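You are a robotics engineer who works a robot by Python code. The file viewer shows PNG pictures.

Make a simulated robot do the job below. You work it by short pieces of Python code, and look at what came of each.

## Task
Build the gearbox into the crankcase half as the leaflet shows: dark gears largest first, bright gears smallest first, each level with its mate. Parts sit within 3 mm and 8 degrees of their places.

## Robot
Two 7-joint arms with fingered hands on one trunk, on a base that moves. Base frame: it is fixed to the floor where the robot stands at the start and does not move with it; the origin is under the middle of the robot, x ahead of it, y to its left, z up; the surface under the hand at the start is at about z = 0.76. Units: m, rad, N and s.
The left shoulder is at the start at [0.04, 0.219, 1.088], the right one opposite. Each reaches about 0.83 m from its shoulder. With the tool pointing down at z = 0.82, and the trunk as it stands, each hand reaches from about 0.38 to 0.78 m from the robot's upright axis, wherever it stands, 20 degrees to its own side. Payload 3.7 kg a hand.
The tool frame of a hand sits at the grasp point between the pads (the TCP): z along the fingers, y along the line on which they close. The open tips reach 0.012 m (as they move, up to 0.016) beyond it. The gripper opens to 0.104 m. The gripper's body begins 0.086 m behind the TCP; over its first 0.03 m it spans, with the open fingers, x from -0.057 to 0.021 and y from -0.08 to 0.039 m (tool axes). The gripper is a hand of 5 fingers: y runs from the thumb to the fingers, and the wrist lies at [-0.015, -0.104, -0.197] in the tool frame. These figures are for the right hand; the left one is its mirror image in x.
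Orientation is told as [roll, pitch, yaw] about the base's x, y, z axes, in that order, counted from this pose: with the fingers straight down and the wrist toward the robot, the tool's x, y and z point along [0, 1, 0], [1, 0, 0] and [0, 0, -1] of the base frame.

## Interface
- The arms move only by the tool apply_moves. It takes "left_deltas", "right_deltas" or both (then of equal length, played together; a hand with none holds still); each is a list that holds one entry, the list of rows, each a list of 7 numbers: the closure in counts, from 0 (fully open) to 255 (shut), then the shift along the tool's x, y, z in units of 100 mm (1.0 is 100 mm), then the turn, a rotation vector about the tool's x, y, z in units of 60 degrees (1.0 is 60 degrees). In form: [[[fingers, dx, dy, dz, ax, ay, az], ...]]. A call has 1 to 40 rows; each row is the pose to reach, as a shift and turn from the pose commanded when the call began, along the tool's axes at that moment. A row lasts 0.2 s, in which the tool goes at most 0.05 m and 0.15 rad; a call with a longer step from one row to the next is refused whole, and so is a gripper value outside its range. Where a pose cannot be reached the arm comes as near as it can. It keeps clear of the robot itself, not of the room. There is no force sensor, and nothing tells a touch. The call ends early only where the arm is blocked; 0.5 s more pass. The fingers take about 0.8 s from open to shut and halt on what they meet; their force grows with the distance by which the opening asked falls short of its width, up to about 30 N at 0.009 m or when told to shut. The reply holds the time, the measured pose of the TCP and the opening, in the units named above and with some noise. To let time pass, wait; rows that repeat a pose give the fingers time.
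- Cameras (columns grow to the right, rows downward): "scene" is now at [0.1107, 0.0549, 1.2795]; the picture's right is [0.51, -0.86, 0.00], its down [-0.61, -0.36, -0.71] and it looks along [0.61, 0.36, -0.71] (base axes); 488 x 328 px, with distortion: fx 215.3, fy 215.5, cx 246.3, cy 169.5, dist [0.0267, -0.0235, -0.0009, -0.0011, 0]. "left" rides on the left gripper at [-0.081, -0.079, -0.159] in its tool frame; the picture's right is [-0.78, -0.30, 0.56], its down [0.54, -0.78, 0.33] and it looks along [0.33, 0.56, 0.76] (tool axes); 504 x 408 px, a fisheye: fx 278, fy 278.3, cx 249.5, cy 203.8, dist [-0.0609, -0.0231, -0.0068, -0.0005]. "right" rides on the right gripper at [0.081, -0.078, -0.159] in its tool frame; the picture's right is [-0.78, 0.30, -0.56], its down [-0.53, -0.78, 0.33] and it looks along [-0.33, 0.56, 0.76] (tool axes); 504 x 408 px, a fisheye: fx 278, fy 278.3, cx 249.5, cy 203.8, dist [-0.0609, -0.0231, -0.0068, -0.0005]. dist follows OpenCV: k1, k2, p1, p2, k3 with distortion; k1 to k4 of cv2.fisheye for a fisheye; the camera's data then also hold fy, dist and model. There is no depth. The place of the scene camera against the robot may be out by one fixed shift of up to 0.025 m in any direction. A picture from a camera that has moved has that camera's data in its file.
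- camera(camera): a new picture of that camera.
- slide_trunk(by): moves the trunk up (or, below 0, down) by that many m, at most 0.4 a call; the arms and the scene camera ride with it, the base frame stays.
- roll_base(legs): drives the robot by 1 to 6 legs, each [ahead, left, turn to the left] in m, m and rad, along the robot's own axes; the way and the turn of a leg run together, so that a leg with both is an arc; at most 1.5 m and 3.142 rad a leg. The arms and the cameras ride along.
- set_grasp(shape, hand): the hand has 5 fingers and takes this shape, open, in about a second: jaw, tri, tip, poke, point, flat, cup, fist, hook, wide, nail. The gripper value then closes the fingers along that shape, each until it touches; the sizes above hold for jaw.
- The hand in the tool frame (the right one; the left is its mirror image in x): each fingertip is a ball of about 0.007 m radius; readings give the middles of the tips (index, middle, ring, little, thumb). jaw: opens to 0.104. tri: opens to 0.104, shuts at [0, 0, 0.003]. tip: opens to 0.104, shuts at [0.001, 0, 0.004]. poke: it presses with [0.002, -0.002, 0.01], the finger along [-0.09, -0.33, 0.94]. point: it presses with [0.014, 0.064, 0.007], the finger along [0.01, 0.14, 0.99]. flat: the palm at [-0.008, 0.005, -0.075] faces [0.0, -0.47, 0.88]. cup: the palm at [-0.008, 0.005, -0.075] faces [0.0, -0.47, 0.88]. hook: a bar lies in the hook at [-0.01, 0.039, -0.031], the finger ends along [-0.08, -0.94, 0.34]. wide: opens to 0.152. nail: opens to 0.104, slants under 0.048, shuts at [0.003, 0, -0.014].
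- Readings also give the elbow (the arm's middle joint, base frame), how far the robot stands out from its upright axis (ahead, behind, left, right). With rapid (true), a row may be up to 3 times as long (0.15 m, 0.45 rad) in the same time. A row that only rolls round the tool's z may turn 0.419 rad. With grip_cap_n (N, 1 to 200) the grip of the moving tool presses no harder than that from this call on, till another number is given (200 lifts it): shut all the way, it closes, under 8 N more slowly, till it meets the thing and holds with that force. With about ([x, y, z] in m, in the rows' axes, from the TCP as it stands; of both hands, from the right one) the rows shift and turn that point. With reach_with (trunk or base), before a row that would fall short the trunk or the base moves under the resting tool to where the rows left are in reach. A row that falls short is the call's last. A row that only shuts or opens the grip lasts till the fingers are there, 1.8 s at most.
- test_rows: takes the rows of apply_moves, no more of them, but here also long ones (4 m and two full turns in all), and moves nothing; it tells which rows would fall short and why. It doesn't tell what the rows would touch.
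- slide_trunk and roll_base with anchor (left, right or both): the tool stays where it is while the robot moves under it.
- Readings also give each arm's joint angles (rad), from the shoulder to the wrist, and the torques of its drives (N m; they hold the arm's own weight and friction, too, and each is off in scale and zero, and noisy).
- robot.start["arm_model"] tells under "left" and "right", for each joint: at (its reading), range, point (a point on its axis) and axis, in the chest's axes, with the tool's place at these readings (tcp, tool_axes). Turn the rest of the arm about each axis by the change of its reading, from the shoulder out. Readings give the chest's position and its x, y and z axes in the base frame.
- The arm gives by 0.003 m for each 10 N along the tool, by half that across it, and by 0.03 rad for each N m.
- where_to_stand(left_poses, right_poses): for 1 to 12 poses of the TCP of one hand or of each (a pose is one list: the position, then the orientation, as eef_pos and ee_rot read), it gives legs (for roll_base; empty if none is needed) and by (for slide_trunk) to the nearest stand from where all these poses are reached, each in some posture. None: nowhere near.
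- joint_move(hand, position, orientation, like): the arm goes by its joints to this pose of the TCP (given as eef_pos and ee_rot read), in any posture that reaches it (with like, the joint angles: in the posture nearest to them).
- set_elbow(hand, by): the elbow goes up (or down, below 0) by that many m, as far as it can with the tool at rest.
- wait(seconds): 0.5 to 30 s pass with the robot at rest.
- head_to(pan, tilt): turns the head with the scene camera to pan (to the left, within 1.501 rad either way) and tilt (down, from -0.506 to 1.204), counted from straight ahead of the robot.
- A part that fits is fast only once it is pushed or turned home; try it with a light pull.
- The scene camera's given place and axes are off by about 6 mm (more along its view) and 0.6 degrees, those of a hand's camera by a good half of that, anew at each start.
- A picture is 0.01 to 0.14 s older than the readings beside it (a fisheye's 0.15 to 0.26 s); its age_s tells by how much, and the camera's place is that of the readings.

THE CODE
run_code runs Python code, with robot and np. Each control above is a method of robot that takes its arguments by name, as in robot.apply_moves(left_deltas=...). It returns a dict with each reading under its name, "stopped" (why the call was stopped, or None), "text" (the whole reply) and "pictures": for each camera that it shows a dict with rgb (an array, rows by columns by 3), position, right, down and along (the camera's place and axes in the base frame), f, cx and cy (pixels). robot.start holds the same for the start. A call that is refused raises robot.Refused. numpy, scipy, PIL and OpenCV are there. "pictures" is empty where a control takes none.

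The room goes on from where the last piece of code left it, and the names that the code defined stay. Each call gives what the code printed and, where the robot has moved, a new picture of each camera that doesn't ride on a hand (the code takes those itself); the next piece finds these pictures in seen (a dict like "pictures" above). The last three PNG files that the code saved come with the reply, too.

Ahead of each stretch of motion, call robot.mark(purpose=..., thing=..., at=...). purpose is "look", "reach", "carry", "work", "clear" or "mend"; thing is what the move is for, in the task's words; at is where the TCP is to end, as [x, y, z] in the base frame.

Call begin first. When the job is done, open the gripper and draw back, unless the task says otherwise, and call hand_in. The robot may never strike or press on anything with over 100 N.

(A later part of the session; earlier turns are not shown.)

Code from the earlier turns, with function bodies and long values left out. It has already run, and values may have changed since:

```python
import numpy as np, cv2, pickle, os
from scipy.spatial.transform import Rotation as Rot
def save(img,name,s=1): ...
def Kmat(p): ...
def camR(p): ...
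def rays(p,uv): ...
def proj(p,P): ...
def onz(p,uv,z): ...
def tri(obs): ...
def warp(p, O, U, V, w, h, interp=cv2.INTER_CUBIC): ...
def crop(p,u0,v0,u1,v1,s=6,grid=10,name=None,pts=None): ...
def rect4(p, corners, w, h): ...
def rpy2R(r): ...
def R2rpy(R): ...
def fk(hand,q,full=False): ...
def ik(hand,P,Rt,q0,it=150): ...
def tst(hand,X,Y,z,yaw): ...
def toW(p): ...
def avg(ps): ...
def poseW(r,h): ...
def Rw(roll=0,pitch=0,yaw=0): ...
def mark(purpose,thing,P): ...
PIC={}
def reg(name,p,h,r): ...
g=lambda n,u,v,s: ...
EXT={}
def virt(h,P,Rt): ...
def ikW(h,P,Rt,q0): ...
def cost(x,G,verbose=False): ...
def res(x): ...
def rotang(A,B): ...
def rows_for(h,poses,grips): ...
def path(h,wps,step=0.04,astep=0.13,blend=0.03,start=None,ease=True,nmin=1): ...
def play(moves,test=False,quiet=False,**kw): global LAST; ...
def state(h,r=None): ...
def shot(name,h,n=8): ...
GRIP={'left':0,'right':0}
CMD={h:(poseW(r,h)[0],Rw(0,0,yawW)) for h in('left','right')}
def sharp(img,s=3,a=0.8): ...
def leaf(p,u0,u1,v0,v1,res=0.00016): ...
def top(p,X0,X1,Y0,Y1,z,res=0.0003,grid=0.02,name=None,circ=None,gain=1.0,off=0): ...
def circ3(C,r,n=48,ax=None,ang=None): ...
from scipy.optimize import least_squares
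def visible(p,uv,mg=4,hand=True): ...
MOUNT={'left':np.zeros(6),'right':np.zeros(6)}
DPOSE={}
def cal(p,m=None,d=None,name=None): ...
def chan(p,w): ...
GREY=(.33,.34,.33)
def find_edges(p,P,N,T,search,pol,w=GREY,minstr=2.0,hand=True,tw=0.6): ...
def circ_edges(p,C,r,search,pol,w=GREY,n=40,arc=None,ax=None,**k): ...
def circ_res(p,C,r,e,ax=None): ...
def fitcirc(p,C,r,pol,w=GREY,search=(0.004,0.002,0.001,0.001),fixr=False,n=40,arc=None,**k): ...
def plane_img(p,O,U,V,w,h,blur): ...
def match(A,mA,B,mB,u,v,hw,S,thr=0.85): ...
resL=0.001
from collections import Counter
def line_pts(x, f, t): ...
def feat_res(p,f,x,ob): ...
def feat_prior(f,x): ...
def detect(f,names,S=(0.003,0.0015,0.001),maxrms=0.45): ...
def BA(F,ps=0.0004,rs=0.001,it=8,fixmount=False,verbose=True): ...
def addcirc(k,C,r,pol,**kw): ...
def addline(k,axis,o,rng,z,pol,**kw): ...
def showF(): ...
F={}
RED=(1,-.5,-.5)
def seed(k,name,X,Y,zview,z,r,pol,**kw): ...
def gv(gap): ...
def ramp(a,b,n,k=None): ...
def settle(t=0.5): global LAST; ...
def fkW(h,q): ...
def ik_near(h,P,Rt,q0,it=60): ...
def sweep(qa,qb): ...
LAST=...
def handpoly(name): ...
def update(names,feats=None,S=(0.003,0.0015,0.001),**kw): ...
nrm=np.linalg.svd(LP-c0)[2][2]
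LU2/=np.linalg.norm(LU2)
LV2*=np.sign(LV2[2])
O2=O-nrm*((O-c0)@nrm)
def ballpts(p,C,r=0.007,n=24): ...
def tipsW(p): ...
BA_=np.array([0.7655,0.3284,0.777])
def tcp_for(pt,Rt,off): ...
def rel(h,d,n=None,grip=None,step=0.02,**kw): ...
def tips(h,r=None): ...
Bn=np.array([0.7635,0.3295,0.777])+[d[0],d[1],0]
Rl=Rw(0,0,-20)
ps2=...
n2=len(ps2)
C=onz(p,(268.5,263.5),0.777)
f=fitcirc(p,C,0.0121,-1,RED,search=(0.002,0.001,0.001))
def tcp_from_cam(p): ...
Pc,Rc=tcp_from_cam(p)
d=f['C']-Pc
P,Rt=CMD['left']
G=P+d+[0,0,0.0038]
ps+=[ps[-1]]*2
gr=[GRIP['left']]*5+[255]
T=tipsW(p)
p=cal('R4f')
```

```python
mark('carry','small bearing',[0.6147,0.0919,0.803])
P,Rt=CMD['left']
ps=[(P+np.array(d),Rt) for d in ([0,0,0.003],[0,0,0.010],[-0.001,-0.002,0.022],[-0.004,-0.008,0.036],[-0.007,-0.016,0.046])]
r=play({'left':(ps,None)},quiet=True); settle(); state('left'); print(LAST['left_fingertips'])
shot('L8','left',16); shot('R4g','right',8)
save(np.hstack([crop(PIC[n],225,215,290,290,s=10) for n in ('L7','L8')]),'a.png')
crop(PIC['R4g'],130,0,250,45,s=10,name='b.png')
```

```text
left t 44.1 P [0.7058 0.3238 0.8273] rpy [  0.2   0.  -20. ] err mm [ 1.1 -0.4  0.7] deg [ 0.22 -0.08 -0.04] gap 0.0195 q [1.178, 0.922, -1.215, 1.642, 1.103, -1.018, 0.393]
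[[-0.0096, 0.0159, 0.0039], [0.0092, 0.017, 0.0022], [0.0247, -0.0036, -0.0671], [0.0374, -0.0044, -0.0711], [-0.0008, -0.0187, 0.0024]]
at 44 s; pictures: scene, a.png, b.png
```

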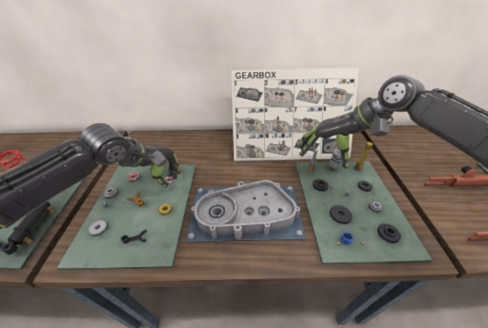

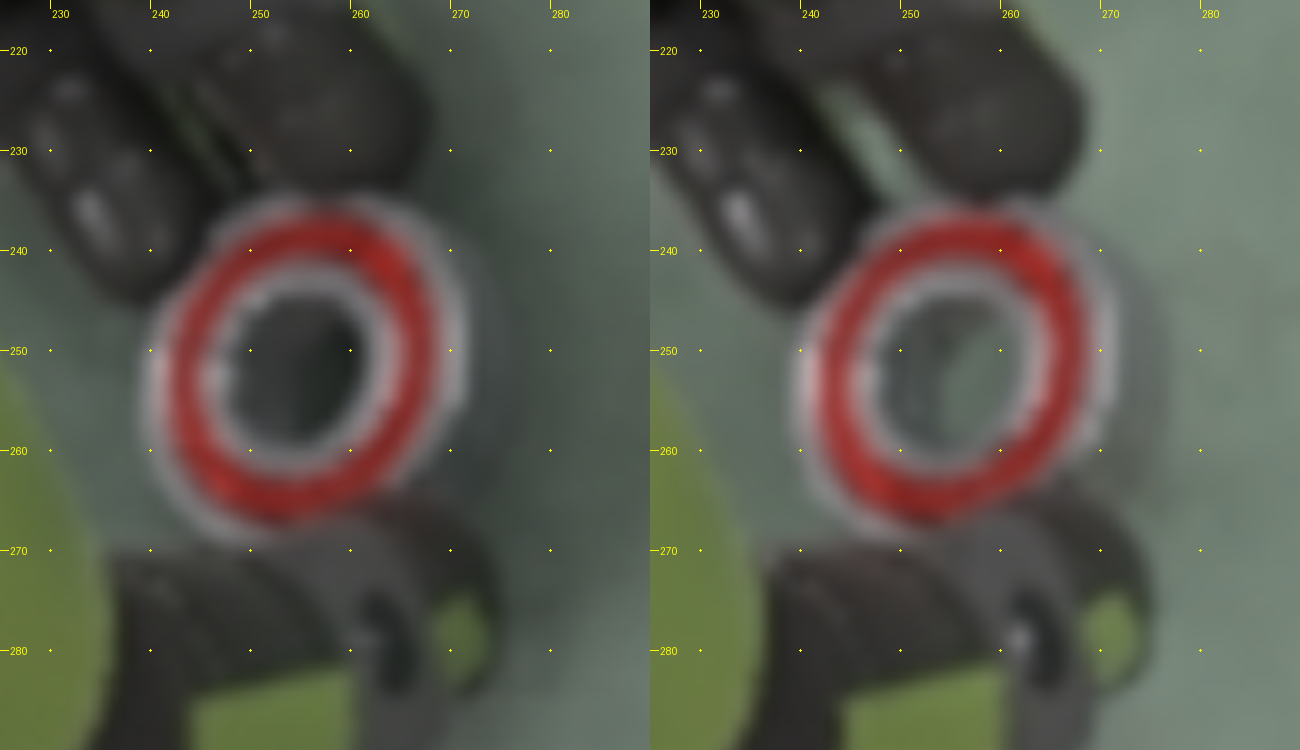

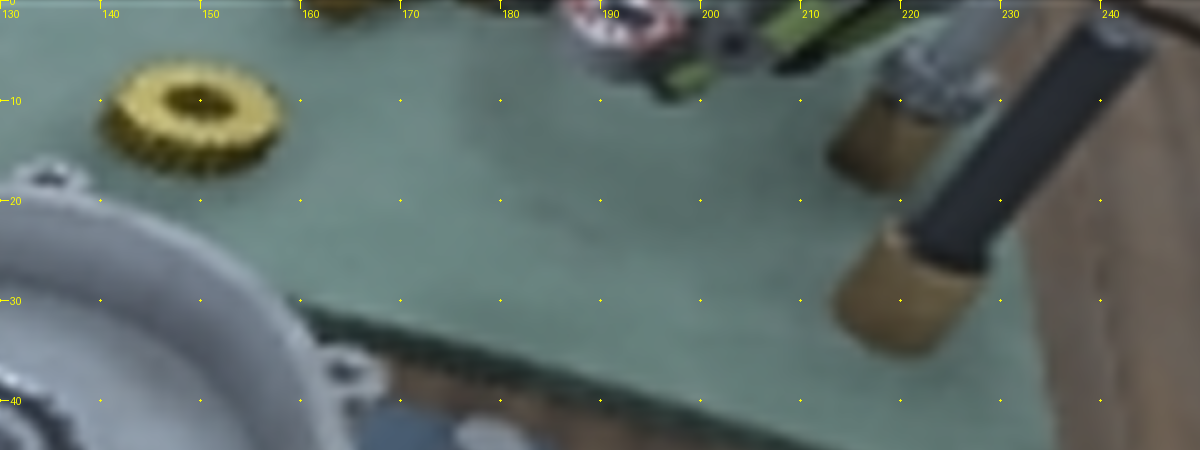

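```python
handpoly('L8'); p=cal('L8'); Pc,Rc=tcp_from_cam(p)
f=fitcirc(p,onz(p,(255,252),Pc[2]-0.0035),0.0116,-1,RED,search=(0.002,0.001,0.001)); off=f['C']-Pc; print(off,f['r'],f['n'])
SA=F['seatA']['x'][:3].copy(); H=np.r_[SA[:2]-off[:2],0.809]; Rt=CMD['left'][1]
ps=path('left',[([0.68,0.27,0.848],Rt),(H+[0.003,0.012,0.036],Rt),(H,Rt)],step=0.035,blend=0.025)
r=play({'left':(ps,None)},quiet=True); settle(); state('left'); print(LAST['left_fingertips'])
shot('L9','left',16); shot('R5','right',16)
save(PIC['L9']['rgb'],'a.png',2.5); crop(PIC['R5'],60,30,190,160,s=9,name='b.png')
```

```text
[ 0.00108166  0.001119   -0.0035    ] 0.01175382363194029 7
left t 47.9 P [0.6144 0.0928 0.8104] rpy [ -0.2   0.  -20.1] err mm [0.7 2.  1.4] deg [-0.16  0.06 -0.1 ] gap 0.0195 q [1.183, 0.466, -1.374, 1.895, 0.688, -1.36, 1.063]
[[-0.0096, 0.0159, 0.0039], [0.0079, 0.0169, 0.0035], [0.0247, -0.0036, -0.0671], [0.0374, -0.0044, -0.0711], [0.0008, -0.0193, 0.0035]]
at 48 s; pictures: scene, a.png, b.png
```

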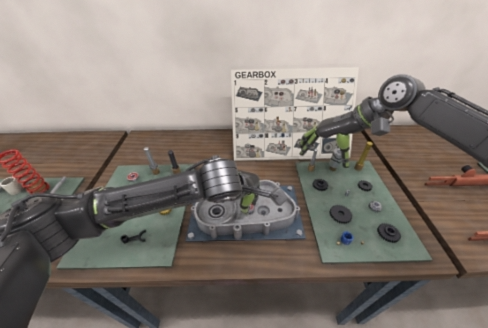

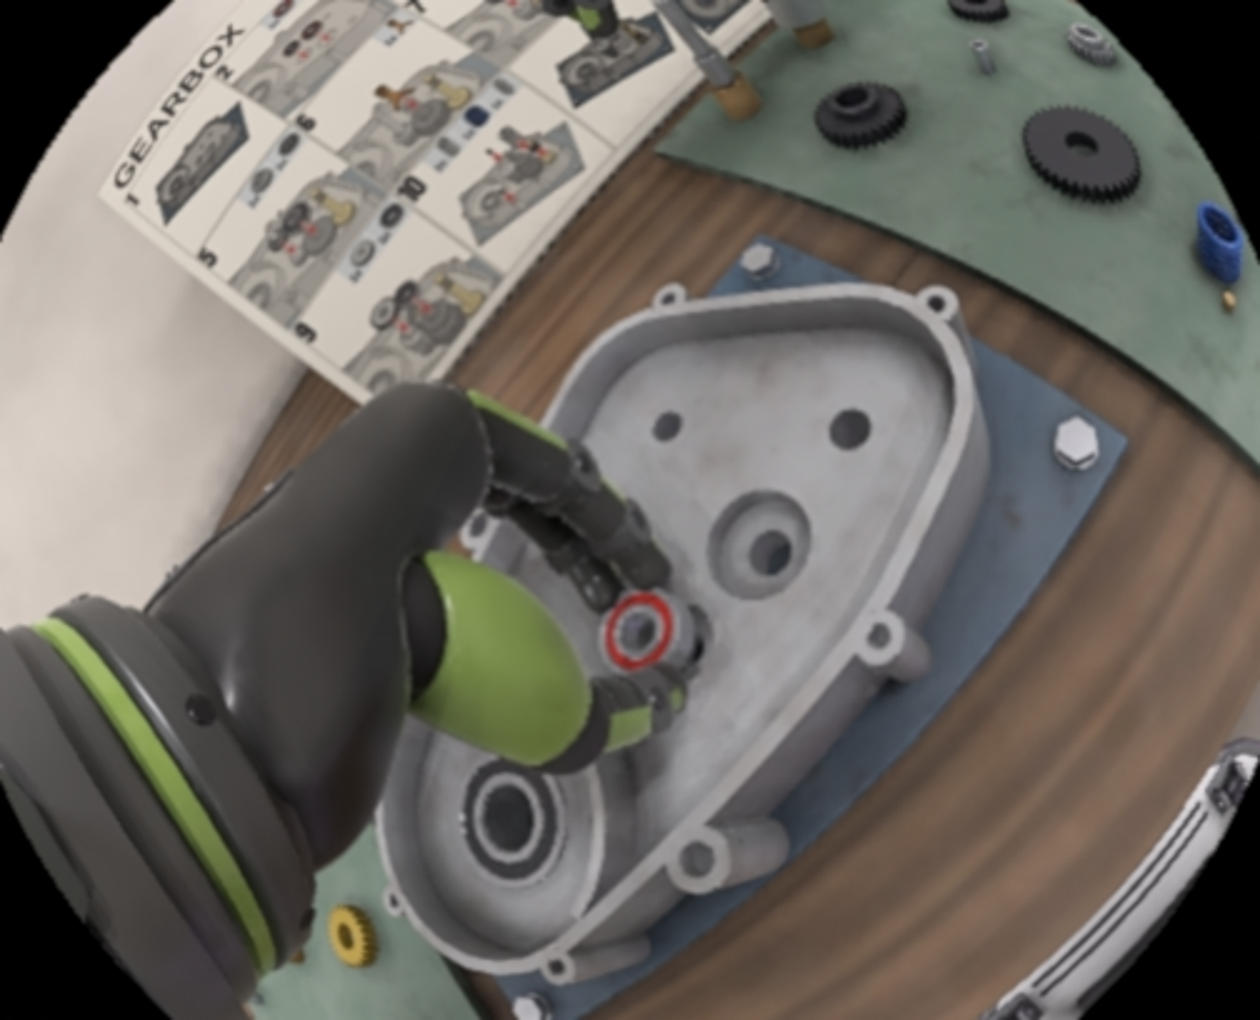

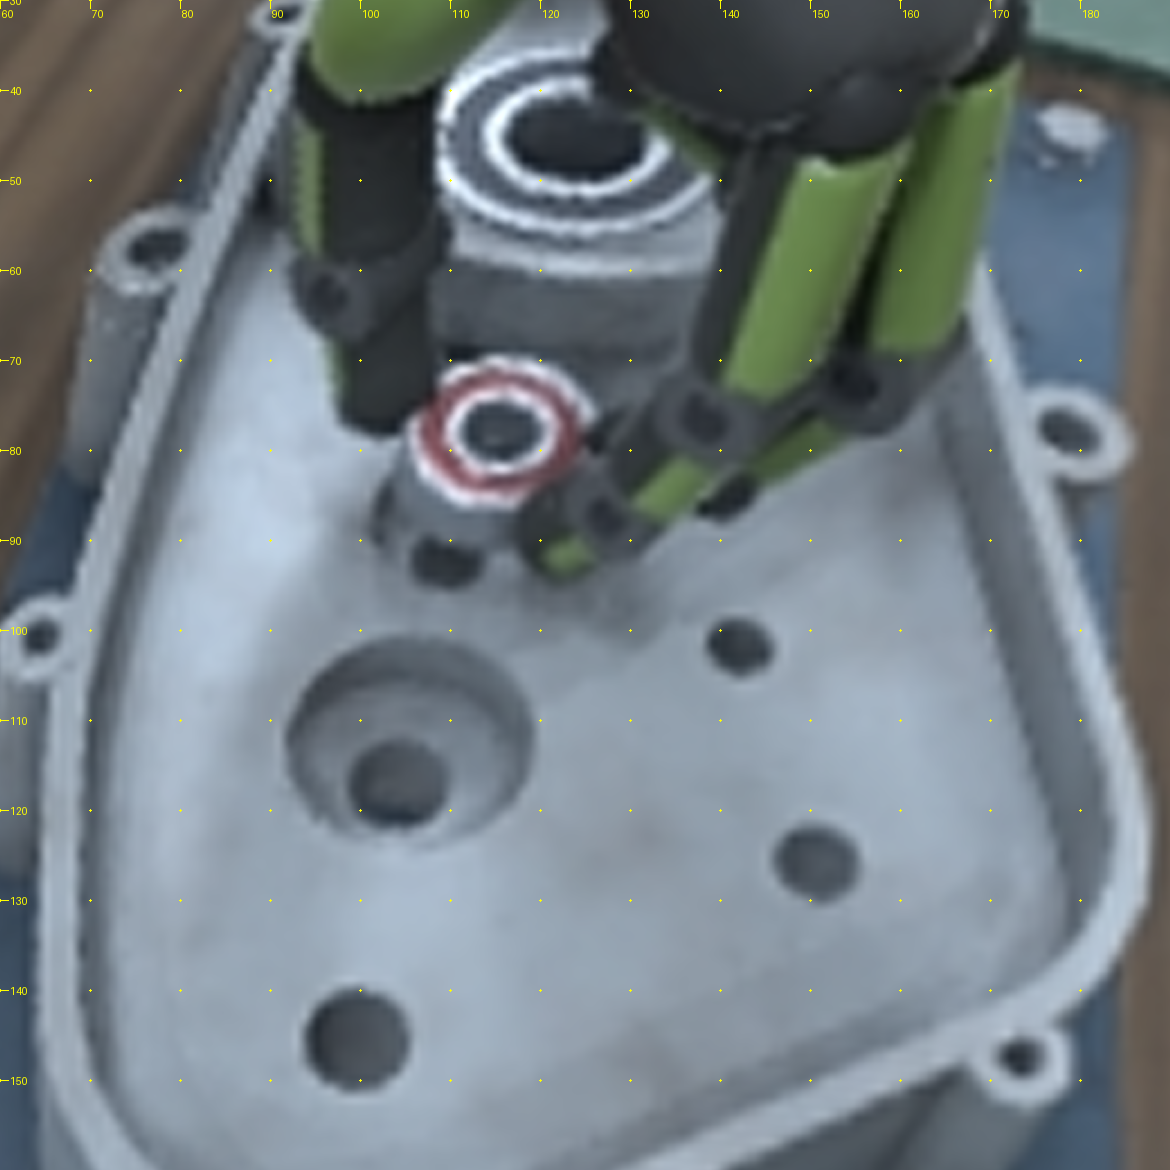

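```python
CASE=['seatA','seatB','kickH','rodH','drumH','crank','dowF','dowN','b1','b2','b3','b4','b5','b6','boltFL','boltNL','boltFR','boltNR']
LINES=[k for k,f in F.items() if f['kind']=='line']
F.pop('D1bore',None); F['gYbore']['obs'].pop('L1',None); F['gYbore']['obs'].pop('R4',None)
F['seatA']['gone']=True
for k in('boltFL','boltNL','boltFR','boltNR'): F[k]['sig']=0.6
def leafmatch(new,refs=('R2','R3')):
    IM={n:plane_img(cal(n),O2,LU2*resL,-LV2*resL,480,360,1.5) for n in list(refs)+new}; cnt=Counter()
    for k,f in F.items():
        if not k.startswith('lf'): continue
        ref=list(f['obs'])[0]; d=rays(cal(ref),f['obs'][ref])[0]; o=cal(ref)['position']; X=o+d*((O2-o)@nrm)/(d@nrm)
        uf,vf=(X-O2)@LU2/resL,-(X-O2)@LV2/resL; u,v=int(round(uf)),int(round(vf))
        for n in new:
            m=match(IM[ref][0],IM[ref][1],IM[n][0],IM[n][1],u,v,14,10,thr=0.88)
            if m is not None: f['obs'][n]=proj(cal(n),O2+LU2*resL*(m[0]+uf-u)-LV2*resL*(m[1]+vf-v))[0]; cnt[n]+=1
    return cnt
for n in ('L9','R5'): handpoly(n)
print(leafmatch(['L9','R5']))
KW=dict(ps=0.0007,rs=0.0017)
update(['L9','R5'],CASE+LINES,**KW); BA(F,**KW)
for k in CASE: print(k,(F[k]['x']*1e3).round(2),{n:F[k]['chi'][n] for n in ('L9','R5') if n in F[k]['obs']})
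def fitpart(names,C,rings,search=(0.002,0.001,0.0008),tilt=False,zprior=None,show=True,n=48,hand=False):
    """rings: list of dict(r,pol,w,dz,arc{pic:..},pics); common centre; radii free per picture"""
    cams={n_:cal(n_) for n_ in names}; items=[(n_,g_) for n_ in names for g_ in rings if n_ in g_.get('pics',names)]
    x=np.r_[C,0,0,[g_['r'] for _,g_ in items]]
    axis=lambda x:np.array([x[3],x[4],1.])/np.linalg.norm([x[3],x[4],1.])
    for S in search:
        ax=axis(x)
        E=[circ_edges(cams[n_],x[:3]+ax*g_.get('dz',0),x[5+i],S,g_['pol'],g_.get('w',GREY),n=n,ax=ax,arc=g_.get('arc',{}).get(n_),hand=hand,minstr=g_.get('minstr',2.0)) for i,(n_,g_) in enumerate(items)]
        E=[e[e[:,3]>0.35*np.percentile(e[:,3],75)] if len(e) else e for e in E]
        def fn(y):
            ax=axis(y)
            o=[circ_res(cams[n_],y[:3]+ax*g_.get('dz',0),y[5+i],e,ax=ax) if len(e) else np.zeros(0) for i,((n_,g_),e) in enumerate(zip(items,E))]
            return np.concatenate(o+[[(y[5+i]-g_['r'])*g_.get('rw',500) for i,(_,g_) in enumerate(items)],y[3:5]*(3 if tilt else 1e4),[(y[2]-C[2])*(zprior or 10)]])
        s=least_squares(fn,x,loss='cauchy',f_scale=0.3,x_scale=np.r_[[1e-3]*3,.05,.05,[1e-3]*len(items)]); x=s.x
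    o=0; info=[]
    for i,((n_,g_),e) in enumerate(zip(items,E)):
        rs=s.fun[o:o+len(e)]; o+=len(e); info.append('%s r%.2f n%d m%.2f'%(n_,x[5+i]*1e3,(np.abs(rs)<0.6).sum(),1.48*np.median(np.abs(rs)) if len(e) else 0))
    if show: print('C',(x[:3]*1e3).round(2),'tilt',np.degrees(x[3:5]).round(1),info)
    return x[:3],axis(x)
def overlay(names,circs,name='a.png',half=0.03,size=700,ax=None,gamma=0.75,extra=None):
    ims=[]
    for n_ in names:
        p=cal(n_); c=proj(p,circs[0][:3])[0]; hw=half*278/np.linalg.norm(p['position']-circs[0][:3]); q=dict(p); q['rgb']=np.clip(255*(p['rgb']/255.)**gamma,0,255).astype(np.uint8)
        pts=np.vstack([proj(p,circ3(k[:3],k[3],36,ax=ax)) for k in circs]+([proj(p,extra)] if extra is not None else []))
        ims.append(cv2.resize(crop(q,c[0]-hw,c[1]-hw,c[0]+hw,c[1]+hw,s=size/2/hw,pts=pts),(size,size)))
    save(np.hstack(ims),name)
BRA=[dict(r=0.0117,pol=-1,w=RED),dict(r=0.0082,pol=1,w=RED)]
C0,_=tri([(cal('L9'),(255,252)),(cal('R5'),(115.3,78))])
C,ax=fitpart(['L9','R5'],C0,BRA); fitpart(['L9','R5'],C,BRA,tilt=True)
for n in('L9','R5'): fitpart([n],C,BRA,zprior=1e4)
SA=F['seatA']['x'][:3]; print('off',(C-SA)*1e3,'tcp cam',tcp_from_cam(cal('L9'))[0],'cmd',CMD['left'][0])
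overlay(['L9','R5'],[np.r_[C,0.014],np.r_[C-[0,0,0.008],0.014],np.r_[SA,0.014]])
```

```text
Counter({'L9': 78, 'R5': 55})
left mm [ 1.57  2.64 -3.09] +- [1.35 1.02 1.43] deg [ 0.12 -0.45  0.07] +- [0.09 0.08 0.09]
right mm [-1.21  3.85 -1.37] +- [1.13 1.04 1.26] deg [-0.36  0.2  -0.26] +- [0.08 0.08 0.09]
L0 [ 0.    0.06 -0.22] [ 0.15  0.03 -0.01] {'pt': (148, 0.2), 'circ': (19, 2.6), 'line': (6, 2.2)}
L1 [ 0.11  0.45 -0.28] [ 0.05  0.04 -0.02] {'pt': (44, 0.1), 'circ': (20, 2.0), 'line': (4, 2.2)}
L2 [-0.35 -0.66  0.12] [-0.07  0.02  0.  ] {'circ': (8, 3.9), 'line': (1, 0.3)}
L3 [-0.09  0.14  0.37] [-0.02 -0.03 -0.06] {'pt': (17, 0.0), 'circ': (17, 2.2), 'line': (3, 2.4)}
L9 [ 0.05  0.14 -0.14] [ 0.01 -0.06  0.09] {'pt': (78, 0.1), 'circ': (11, 5.3), 'line': (2, 4.0)}
R0 [-0.39 -0.47  0.76] [ 0.05  0.02 -0.01] {'pt': (134, 0.1), 'circ': (11, 0.9), 'line': (4, 1.1)}
R1 [-0.02 -0.03 -0.08] [-0.06 -0.07 -0.07] {'pt': (45, 0.2), 'circ': (22, 1.5), 'line': (3, 9.0)}
R2 [ 0.58  0.79 -0.  ] [-0.16  0.03 -0.09] {'pt': (105, 0.1), 'line': (2, 0.3)}
R3 [ 0.52  3.93 -0.32] [ 0.24 -0.08 -0.33] {'pt': (86, 0.0), 'line': (1, 0.3)}
R3b [ 0.27  0.28 -0.32] [-0.03  0.11  0.05] {'pt': (85, 0.0), 'line': (1, 0.8)}
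R4 [ 0.29 -0.39 -0.05] [-0.02  0.03 -0.07] {'pt': (50, 0.0), 'circ': (17, 1.9), 'line': (4, 1.2)}
R5 [-0.09  0.01  0.18] [ 0.04 -0.01  0.07] {'pt': (55, 0.0), 'circ': (13, 2.7), 'line': (4, 2.4)}
seatA [614.59  91.67 789.32  13.88  13.49] {}
seatB [614.52  51.74 789.05  17.46  17.33] {'L9': 6.2, 'R5': 2.6}
kickH [614.53   6.78 789.07   6.82   6.61] {'L9': 8.5, 'R5': 2.7}
rodH [658.51  75.67 789.34   4.69   4.25] {'R5': 3.7}
drumH [672.48  41.62 789.36   5.77   5.43] {'L9': 15.3, 'R5': 6.4}
crank [614.73 179.62 791.01  22.91  23.  ] {}
dowF [699.52 113.53 806.86   4.7    4.49] {'R5': 1.6}
dowN [553.6  121.8  806.88   5.     5.  ] {'L9': 5.0, 'R5': 2.8}
b1 [671.79 199.42 806.98   2.61   2.65] {}
b2 [614.85 239.87 807.05   2.65   2.66] {'L9': 3.4}
b3 [554.62 183.68 807.24   2.63   2.62] {'L9': 5.3, 'R5': 2.6}
b4 [560.3   47.68 807.15   2.66   2.9 ] {'L9': 8.4, 'R5': 0.5}
b5 [606.27 -36.6  806.98   2.69   2.57] {'L9': 6.0, 'R5': 3.9}
b6 [694.55   5.44 807.12   2.57   2.49] {'L9': 1.3, 'R5': 4.4}
boltFL [710.66 241.28 771.11   6.93   6.9 ] {'R5': 0.2}
boltNL [556.07 243.59 769.31   7.52   7.56] {}
boltFR [710.23 -38.49 771.27   6.79   6.81] {'L9': 1.2, 'R5': 0.6}
boltNR [557.55 -38.51 769.86   7.27   7.  ] {'L9': 1.1, 'R5': 5.3}
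C [616.3   92.66 805.9 ] tilt [ 0. -0.] ['L9 r11.50 n46 m0.24', 'L9 r8.39 n48 m0.12', 'R5 r12.04 n48 m0.29', 'R5 r7.81 n48 m0.05']
C [616.29  92.62 805.94] tilt [ 0.2 -2.4] ['L9 r11.44 n48 m0.13', 'L9 r8.34 n48 m0.08', 'R5 r11.85 n48 m0.14', 'R5 r7.67 n48 m0.12']
C [616.28  92.65 805.9 ] tilt [-0. -0.] ['L9 r11.50 n46 m0.22', 'L9 r8.39 n48 m0.10']
C [616.35  92.72 805.9 ] tilt [ 0. -0.] ['R5 r12.04 n48 m0.26', 'R5 r7.81 n48 m0.05']
off [ 1.71533645  0.98977334 16.58126689] tcp cam [0.61577628 0.091675   0.81016996] cmd [0.6136226  0.09076514 0.809     ]
at 48 s; pictures: a.png
```

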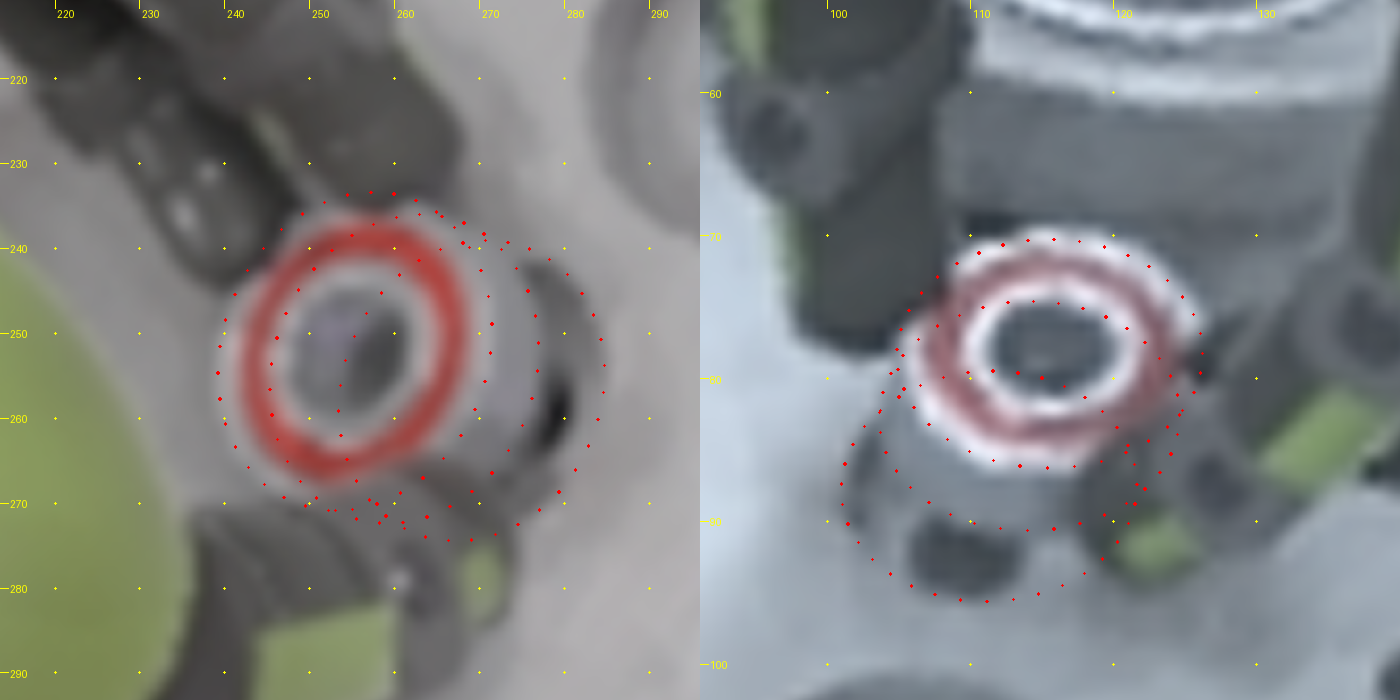

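```python
def regpic(names,feats=None,S=(0.003,0.0015,0.001),show=True,init=None):
    """pose of new pictures from the known model (features fixed)"""
    for n in names:
        if 'poly' not in PIC[n]: handpoly(n)
        DPOSE[n]=DPOSE.get(n,np.zeros(6))
        for rep in range(3):
            fs={}
            for k in (feats or CASE):
                f=F[k]
                if f.get('gone'): continue
                detect(f,[n],S=S if rep==0 else ((0.0012,0.001) if f['kind']=='circ' else (0.002,)))
                if n in f['obs']: fs[k]=f
            for k,f in F.items():
                if f['kind']=='pt' and n in f['obs']: fs[k]=f
            w=np.r_[[1/KW['ps']]*3,[1/KW['rs']]*3]
            def fn(d):
                c=cal(PIC[n],d=d); o=[d*w]
                for k,f in fs.items():
                    r_=feat_res(c,f,f['x'],f['obs'][n]); c2=(r_**2).sum(); o.append(r_*np.sqrt(np.log1p(c2/12)*12/max(c2,1e-9)))
                return np.concatenate(o)
            DPOSE[n]=least_squares(fn,DPOSE[n],x_scale=1e-3).x
        if show:
            c=cal(n); print(n,(DPOSE[n][:3]*1e3).round(2),np.degrees(DPOSE[n][3:]).round(2),{k:round(float((feat_res(c,f,f['x'],f['obs'][n])**2).sum()),1) for k,f in fs.items() if f['kind']!='pt'})
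def both(tag,n=12,feats=None,show=True):
    shot('L'+tag,'left',n); shot('R'+tag,'right',n); regpic(['L'+tag,'R'+tag],feats,show=show); return ['L'+tag,'R'+tag]
def seq(h,ds,grip=None,quiet=True,**kw):
    P,Rt=CMD[h]; r=play({h:([(P+np.array(d)*1e-3,Rt) for d in ds],grip)},quiet=True,**kw); settle(); state(h); return r
seq('left',[[-1.2,-.8,-2.5],[-1.7,-1.1,-5.5],[-1.7,-1.1,-7.1]])
nm=both('10')
C,ax=fitpart(nm,C+[-0.0017,-0.0011,-0.0071],BRA); fitpart(nm,C,BRA,tilt=True)
print('off',(C-SA)*1e3,'tcp cam',tcp_from_cam(cal(nm[0]))[0],'cmd',CMD['left'][0])
overlay(nm,[np.r_[C,0.014],np.r_[C-[0,0,0.008],0.014],np.r_[SA,0.014]])
```

```text
left t 49.2 P [0.613  0.091  0.8022] rpy [ -0.2   0.  -20.1] err mm [1.1 1.3 0.3] deg [-0.16  0.06 -0.1 ] gap 0.0196 q [1.168, 0.463, -1.382, 1.895, 0.668, -1.353, 1.07]
L10 [ 0.22 -0.46  1.02] [ 0.04  0.03 -0.07] {'kickH': 10.7, 'drumH': 21.3, 'dowN': 7.1, 'b2': 2.9, 'b3': 4.1, 'b4': 7.0, 'b5': 5.1, 'b6': 5.8, 'boltFR': 0.9, 'boltNR': 1.6}
R10 [-0.15  0.25  0.04] [ 0.03 -0.02  0.06] {'seatB': 3.8, 'kickH': 1.7, 'rodH': 5.1, 'drumH': 6.2, 'dowF': 1.7, 'dowN': 3.0, 'b3': 7.0, 'b4': 0.6, 'b5': 4.2, 'b6': 3.0, 'boltFL': 0.3, 'boltFR': 1.0, 'boltNR': 5.8}
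C [613.8   91.11 798.47] tilt [ 0. -0.] ['L10 r11.50 n46 m0.24', 'L10 r8.37 n48 m0.14', 'R10 r12.04 n48 m0.27', 'R10 r7.78 n48 m0.05']
C [613.8   91.06 798.53] tilt [ 0.2 -2.4] ['L10 r11.42 n48 m0.11', 'L10 r8.33 n48 m0.11', 'R10 r11.84 n48 m0.17', 'R10 r7.65 n48 m0.07']
off [-0.78149377 -0.56531545  9.15385735] tcp cam [0.61336575 0.09017394 0.80278961] cmd [0.6119226  0.08966514 0.8019    ]
at 49 s; pictures: scene, a.png
```

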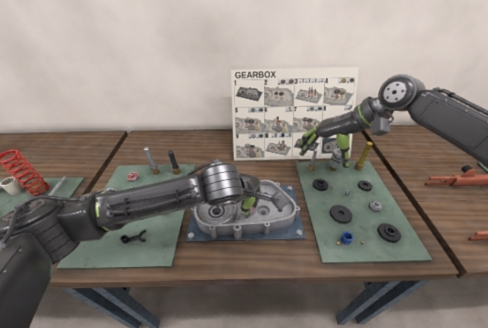

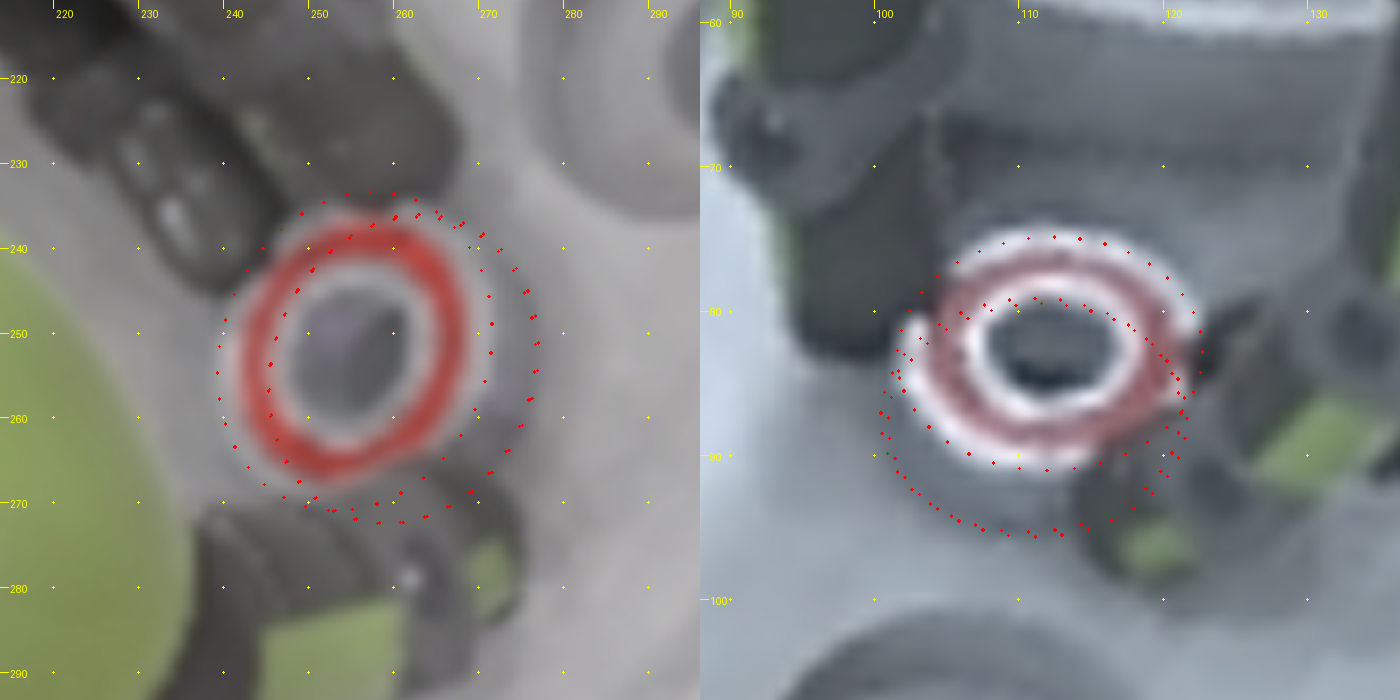

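```python
seq('left',[[.8,.35,-.2],[.8,.35,-1.2],[.8,.35,-2.8]])
nm=both('11')
C,ax=fitpart(nm,C+[0.0008,0.0004,-0.0028],BRA); fitpart(nm,C,BRA,tilt=True)
print('off',(C-SA)*1e3,'tcp cam',tcp_from_cam(cal(nm[0]))[0],'cmd',CMD['left'][0],LAST['left_joint torques'])
overlay(nm,[np.r_[C,0.014],np.r_[SA,0.014]])
```

```text
left t 50.5 P [0.6131 0.0912 0.8018] rpy [ -0.2   0.  -20.1] err mm [0.4 1.1 2.7] deg [-0.22  0.08 -0.1 ] gap 0.0196 q [1.166, 0.463, -1.381, 1.892, 0.668, -1.349, 1.068]
L11 [ 0.13 -0.61  0.94] [ 0.06 -0.01 -0.07] {'kickH': 10.2, 'drumH': 18.7, 'dowN': 6.7, 'b2': 2.6, 'b3': 5.7, 'b4': 10.2, 'b5': 5.2, 'b6': 3.8, 'boltFR': 0.9}
R11 [-0.19  0.2   0.04] [ 0.05 -0.01  0.05] {'seatB': 3.1, 'kickH': 3.3, 'rodH': 6.1, 'drumH': 4.0, 'dowF': 2.3, 'dowN': 3.1, 'b3': 7.0, 'b4': 1.6, 'b5': 3.0, 'b6': 5.5, 'boltFL': 0.3, 'boltFR': 0.7, 'boltNR': 6.0}
C [613.84  91.12 798.25] tilt [ 0. -0.] ['L11 r11.48 n46 m0.24', 'L11 r8.37 n48 m0.14', 'R11 r12.07 n48 m0.23', 'R11 r7.81 n48 m0.06']
C [613.84  91.09 798.3 ] tilt [ 0.4 -2. ] ['L11 r11.43 n48 m0.13', 'L11 r8.35 n48 m0.10', 'R11 r11.90 n48 m0.13', 'R11 r7.69 n48 m0.11']
off [-0.74975884 -0.55499721  8.93743612] tcp cam [0.61351845 0.0902577  0.80236601] cmd [0.6127226  0.09001514 0.7991    ] [11.33, 0.73, 4.29, 1.4, -0.23, 0.14, -0.19]
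at 51 s; pictures: scene, a.png
```

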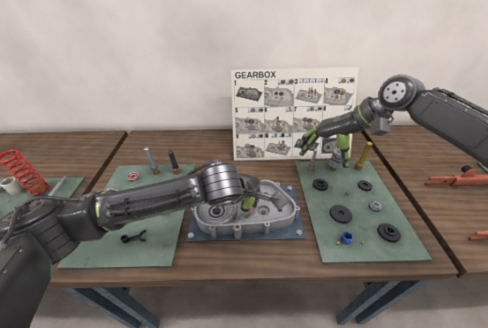

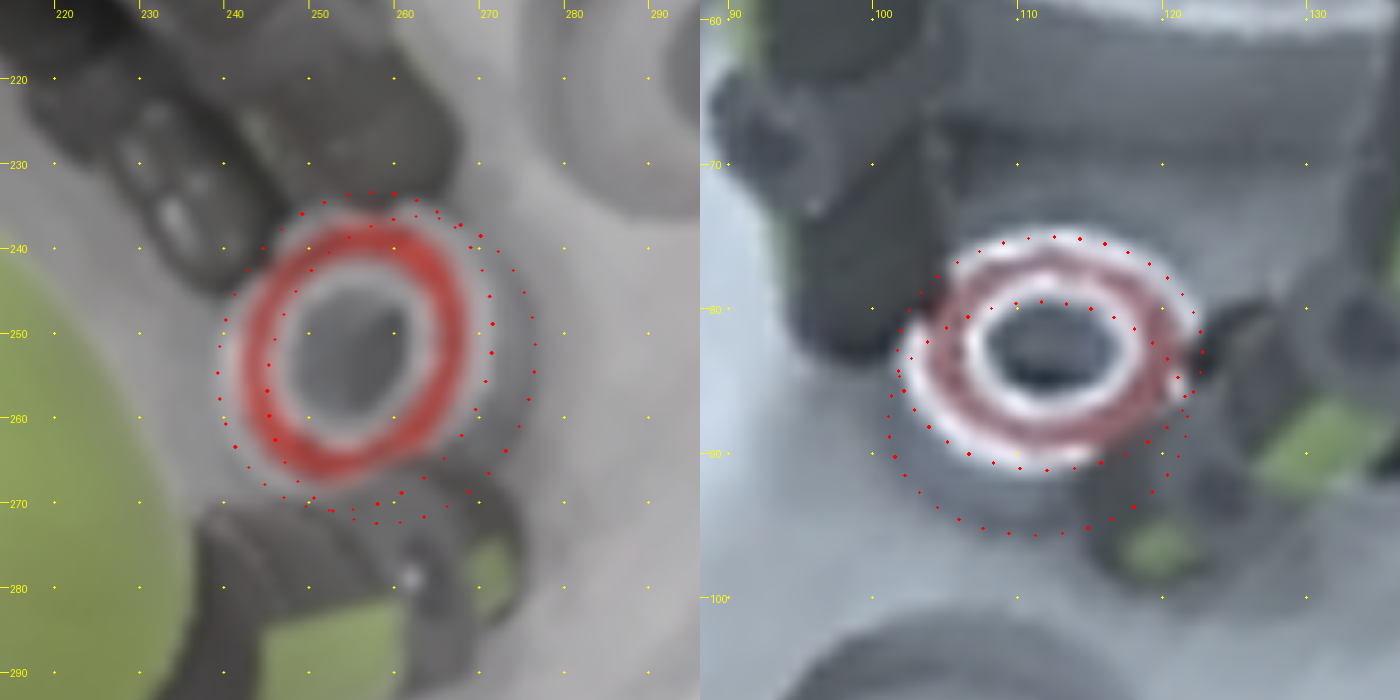

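```python
seq('left',[[0,0,1.8],[0,0.1,3.0]])
nm=both('12',show=False)
C,ax=fitpart(nm,C+[0.0008,0.0004,0.0005],BRA); fitpart(nm,C,BRA,tilt=True)
print('off',(C-SA)*1e3,'tcp cam',tcp_from_cam(cal(nm[0]))[0],'cmd',CMD['left'][0],LAST['left_joint torques'])
def enh(p,c,hw,size=700,lo=2,hi=98):
    s=size/2/hw; uu,vv=np.meshgrid(c[0]-hw+np.arange(size)/s,c[1]-hw+np.arange(size)/s)
    im=cv2.remap(p['rgbf'],uu.astype(np.float32),vv.astype(np.float32),cv2.INTER_CUBIC); a,b=np.percentile(im,[lo,hi]); return np.clip((im-a)/(b-a)*255,0,255).astype(np.uint8)
save(np.hstack([enh(PIC[n],proj(cal(n),SA+[0,0,.004])[0],0.024*278/np.linalg.norm(PIC[n]['position']-SA)) for n in nm]),'a.png')
```

```text
left t 51.7 P [0.613  0.0915 0.8019] rpy [ -0.2   0.  -20.1] err mm [ 0.3  1.4 -0.2] deg [-0.16  0.06 -0.1 ] gap 0.0196 q [1.166, 0.464, -1.381, 1.895, 0.668, -1.353, 1.068]
C [613.83  91.57 798.21] tilt [ 0. -0.] ['L12 r11.48 n46 m0.22', 'L12 r8.39 n48 m0.12', 'R12 r12.06 n48 m0.25', 'R12 r7.77 n48 m0.05']
C [613.82  91.52 798.27] tilt [ 0.2 -2.3] ['L12 r11.41 n48 m0.11', 'L12 r8.35 n48 m0.12', 'R12 r11.85 n48 m0.14', 'R12 r7.64 n48 m0.09']
off [-0.75990144 -0.10522833  8.89644579] tcp cam [0.6134352  0.09067674 0.80253256] cmd [0.6127226  0.09011514 0.8021    ] [13.04, 0.83, 6.19, 2.05, -0.48, 0.32, -0.09]
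at 52 s; pictures: scene, a.png
```

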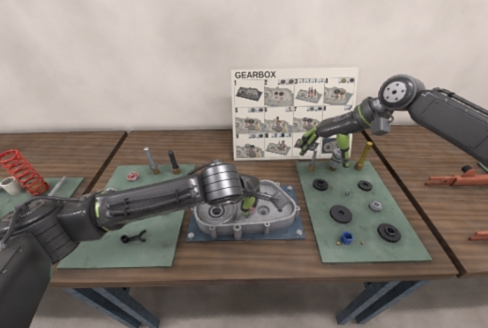

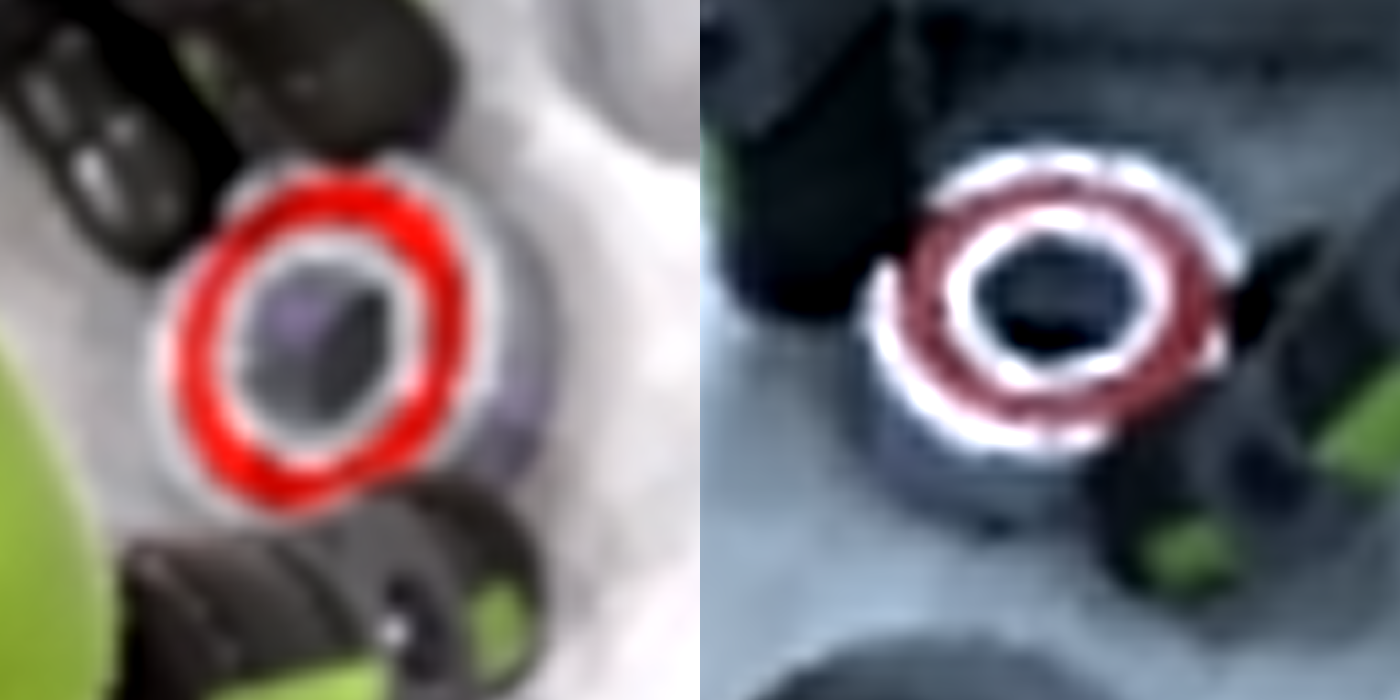

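```python
seq('left',[[0.4,0,0.7],[1.0,0,0.4]])
nm=both('13',show=False)
C,ax=fitpart(nm,C+[0.0008,0.0,0.0005],BRA); fitpart(nm,C,BRA,tilt=True)
print('off',(C-SA)*1e3,'tcp cam',tcp_from_cam(cal(nm[0]))[0],'cmd',CMD['left'][0],LAST['left_joint torques'])
save(np.hstack([enh(PIC[n],proj(cal(n),SA+[0,0,.004])[0],0.024*278/np.linalg.norm(PIC[n]['position']-SA)) for n in nm]),'a.png')
```

```text
left t 52.6 P [0.6142 0.091  0.8033] rpy [ -0.2   0.  -20.1] err mm [0.5 0.8 0.8] deg [-0.16  0.06 -0.1 ] gap 0.0196 q [1.168, 0.461, -1.379, 1.892, 0.67, -1.353, 1.066]
C [614.65  90.82 799.23] tilt [ 0. -0.] ['L13 r11.46 n46 m0.22', 'L13 r8.40 n48 m0.11', 'R13 r12.04 n48 m0.22', 'R13 r7.79 n48 m0.08']
C [614.66  90.79 799.27] tilt [ 0.4 -2. ] ['L13 r11.42 n48 m0.13', 'L13 r8.37 n48 m0.11', 'R13 r11.86 n48 m0.13', 'R13 r7.68 n48 m0.11']
off [ 0.06519156 -0.85105428  9.91928908] tcp cam [0.61443914 0.09000758 0.80329611] cmd [0.6137226  0.09011514 0.8025    ] [13.43, 0.54, 6.46, 2.26, -0.55, 0.45, -0.08]
at 53 s; pictures: scene, a.png
```

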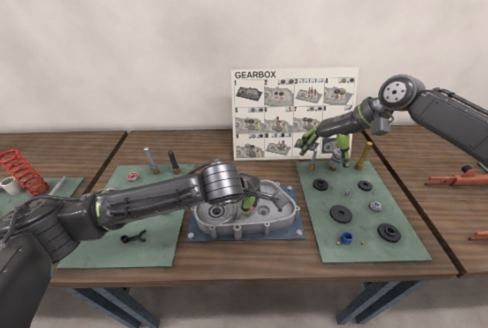

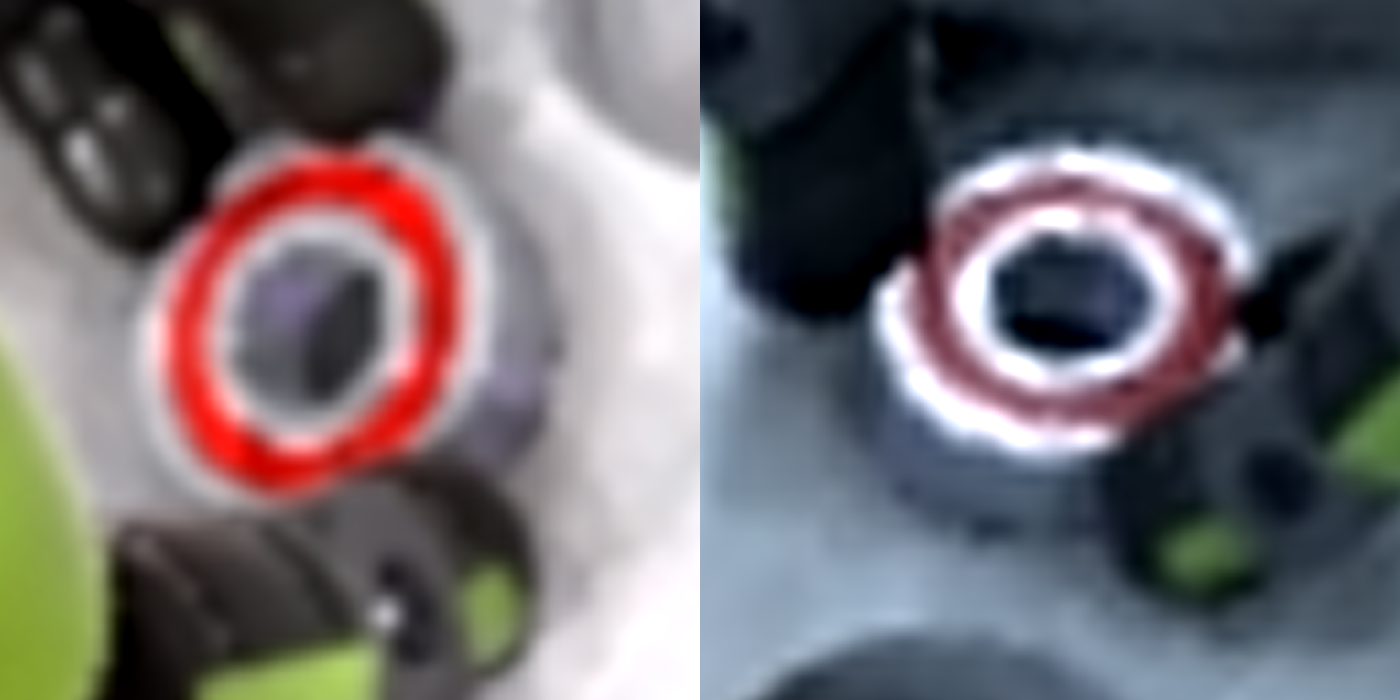

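```python
seq('left',[[0.1,0.7,-0.3],[0.1,0.7,-1.2],[0.1,0.7,-2.6]])
nm=both('14',show=False)
C,ax=fitpart(nm,C+[0.0,0.0007,-0.0015],BRA); fitpart(nm,C,BRA,tilt=True)
print('off',(C-SA)*1e3,'tcp cam',tcp_from_cam(cal(nm[0]))[0],'cmd',CMD['left'][0],LAST['left_joint torques'],LAST['left_fingertips'])
save(np.hstack([enh(PIC[n],proj(cal(n),SA+[0,0,.004])[0],0.024*278/np.linalg.norm(PIC[n]['position']-SA)) for n in nm]),'a.png')
```

```text
left t 53.9 P [0.614  0.0907 0.8023] rpy [ -0.2   0.  -20.1] err mm [ 0.2 -0.1  2.4] deg [-0.22  0.08 -0.1 ] gap 0.0196 q [1.166, 0.463, -1.379, 1.89, 0.668, -1.349, 1.065]
C [614.52  91.71 798.27] tilt [ 0. -0.] ['L14 r11.47 n46 m0.29', 'L14 r8.36 n48 m0.11', 'R14 r12.08 n48 m0.22', 'R14 r7.81 n48 m0.05']
C [614.52  91.68 798.3 ] tilt [ 0.2 -2.4] ['L14 r11.40 n48 m0.11', 'L14 r8.33 n48 m0.11', 'R14 r11.86 n48 m0.13', 'R14 r7.68 n48 m0.11']
off [-0.0693437   0.04175404  8.95072542] tcp cam [0.61421114 0.09082339 0.80239184] cmd [0.6138226  0.09081514 0.7999    ] [12.14, 0.2, 5.21, 1.61, -0.3, 0.4, -0.12] [[-0.0096, 0.0159, 0.0039], [0.0089, 0.0167, 0.0031], [0.0247, -0.0036, -0.0671], [0.0374, -0.0044, -0.0711], [-0.0004, -0.0188, 0.0031]]
at 54 s; pictures: scene, a.png
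```

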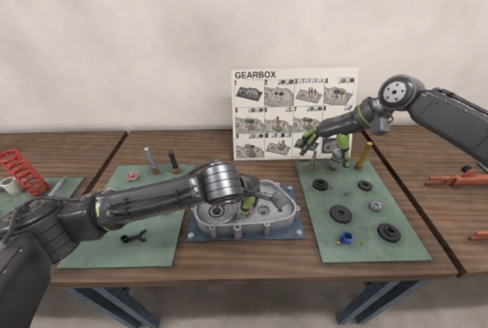

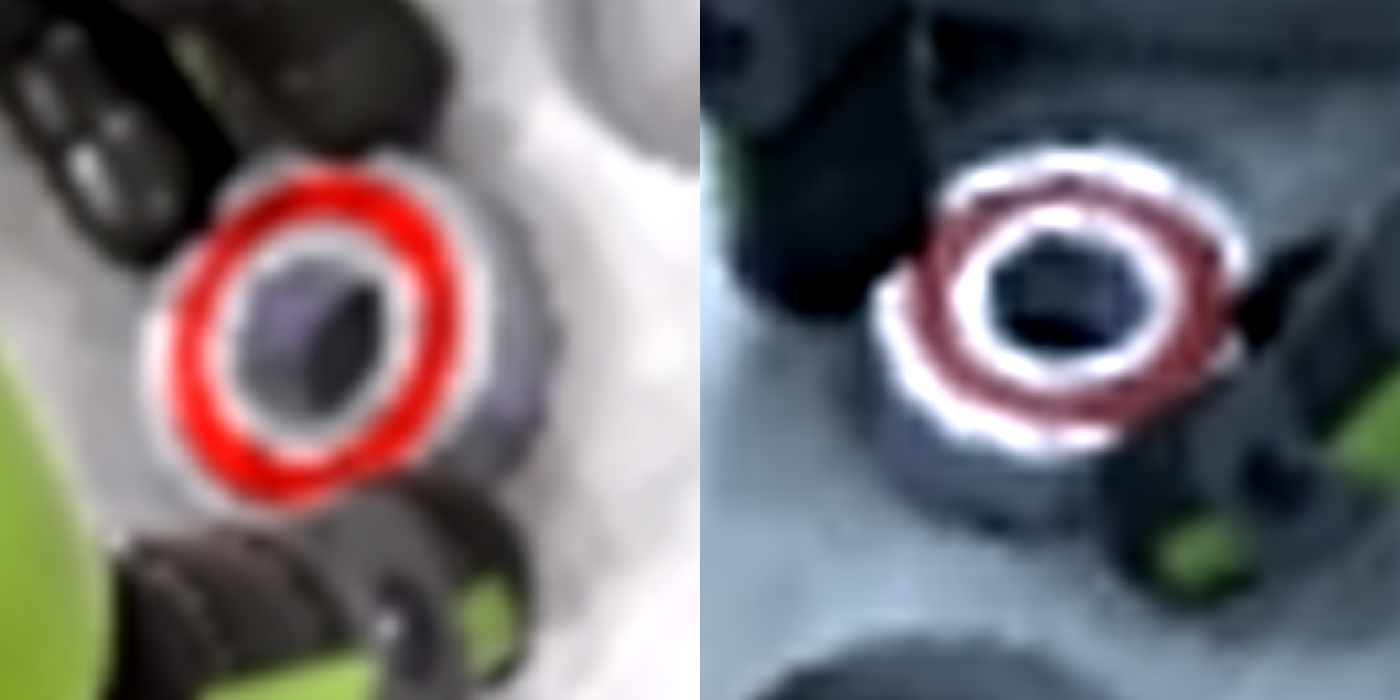

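```python
mark('clear','small bearing',CMD['left'][0]+[0,0,0.02])
g1=gv(0.033)
seq('left',[[0,0,0.6],[0,0,0.6],[0,0,1.5],[0,0,5],[0,0,12]],grip=[g1]*5)
nm=both('15',show=False)
C,ax=fitpart(nm,SA+[0,0,0.001],BRA,search=(0.004,0.002,0.001),tilt=True)
print('off',(C-SA)*1e3)
save(np.hstack([enh(PIC[n],proj(cal(n),SA+[0,0,.004])[0],0.034*278/np.linalg.norm(PIC[n]['position']-SA)) for n in nm]),'a.png')
```

```text
left t 56.5 P [0.613  0.0896 0.8116] rpy [ -0.2   0.  -20.1] err mm [-0.8 -1.2 -0.3] deg [-0.16  0.06 -0.1 ] gap 0.0315 q [1.18, 0.463, -1.365, 1.902, 0.688, -1.37, 1.063]
C [613.21  91.96 794.43] tilt [-18.3   3.4] ['L15 r11.37 n46 m0.08', 'L15 r8.39 n48 m0.07', 'R15 r11.78 n48 m0.15', 'R15 r7.27 n48 m0.22']
off [-1.37335568  0.29166107  5.11466116]
at 57 s; pictures: scene, a.png
```

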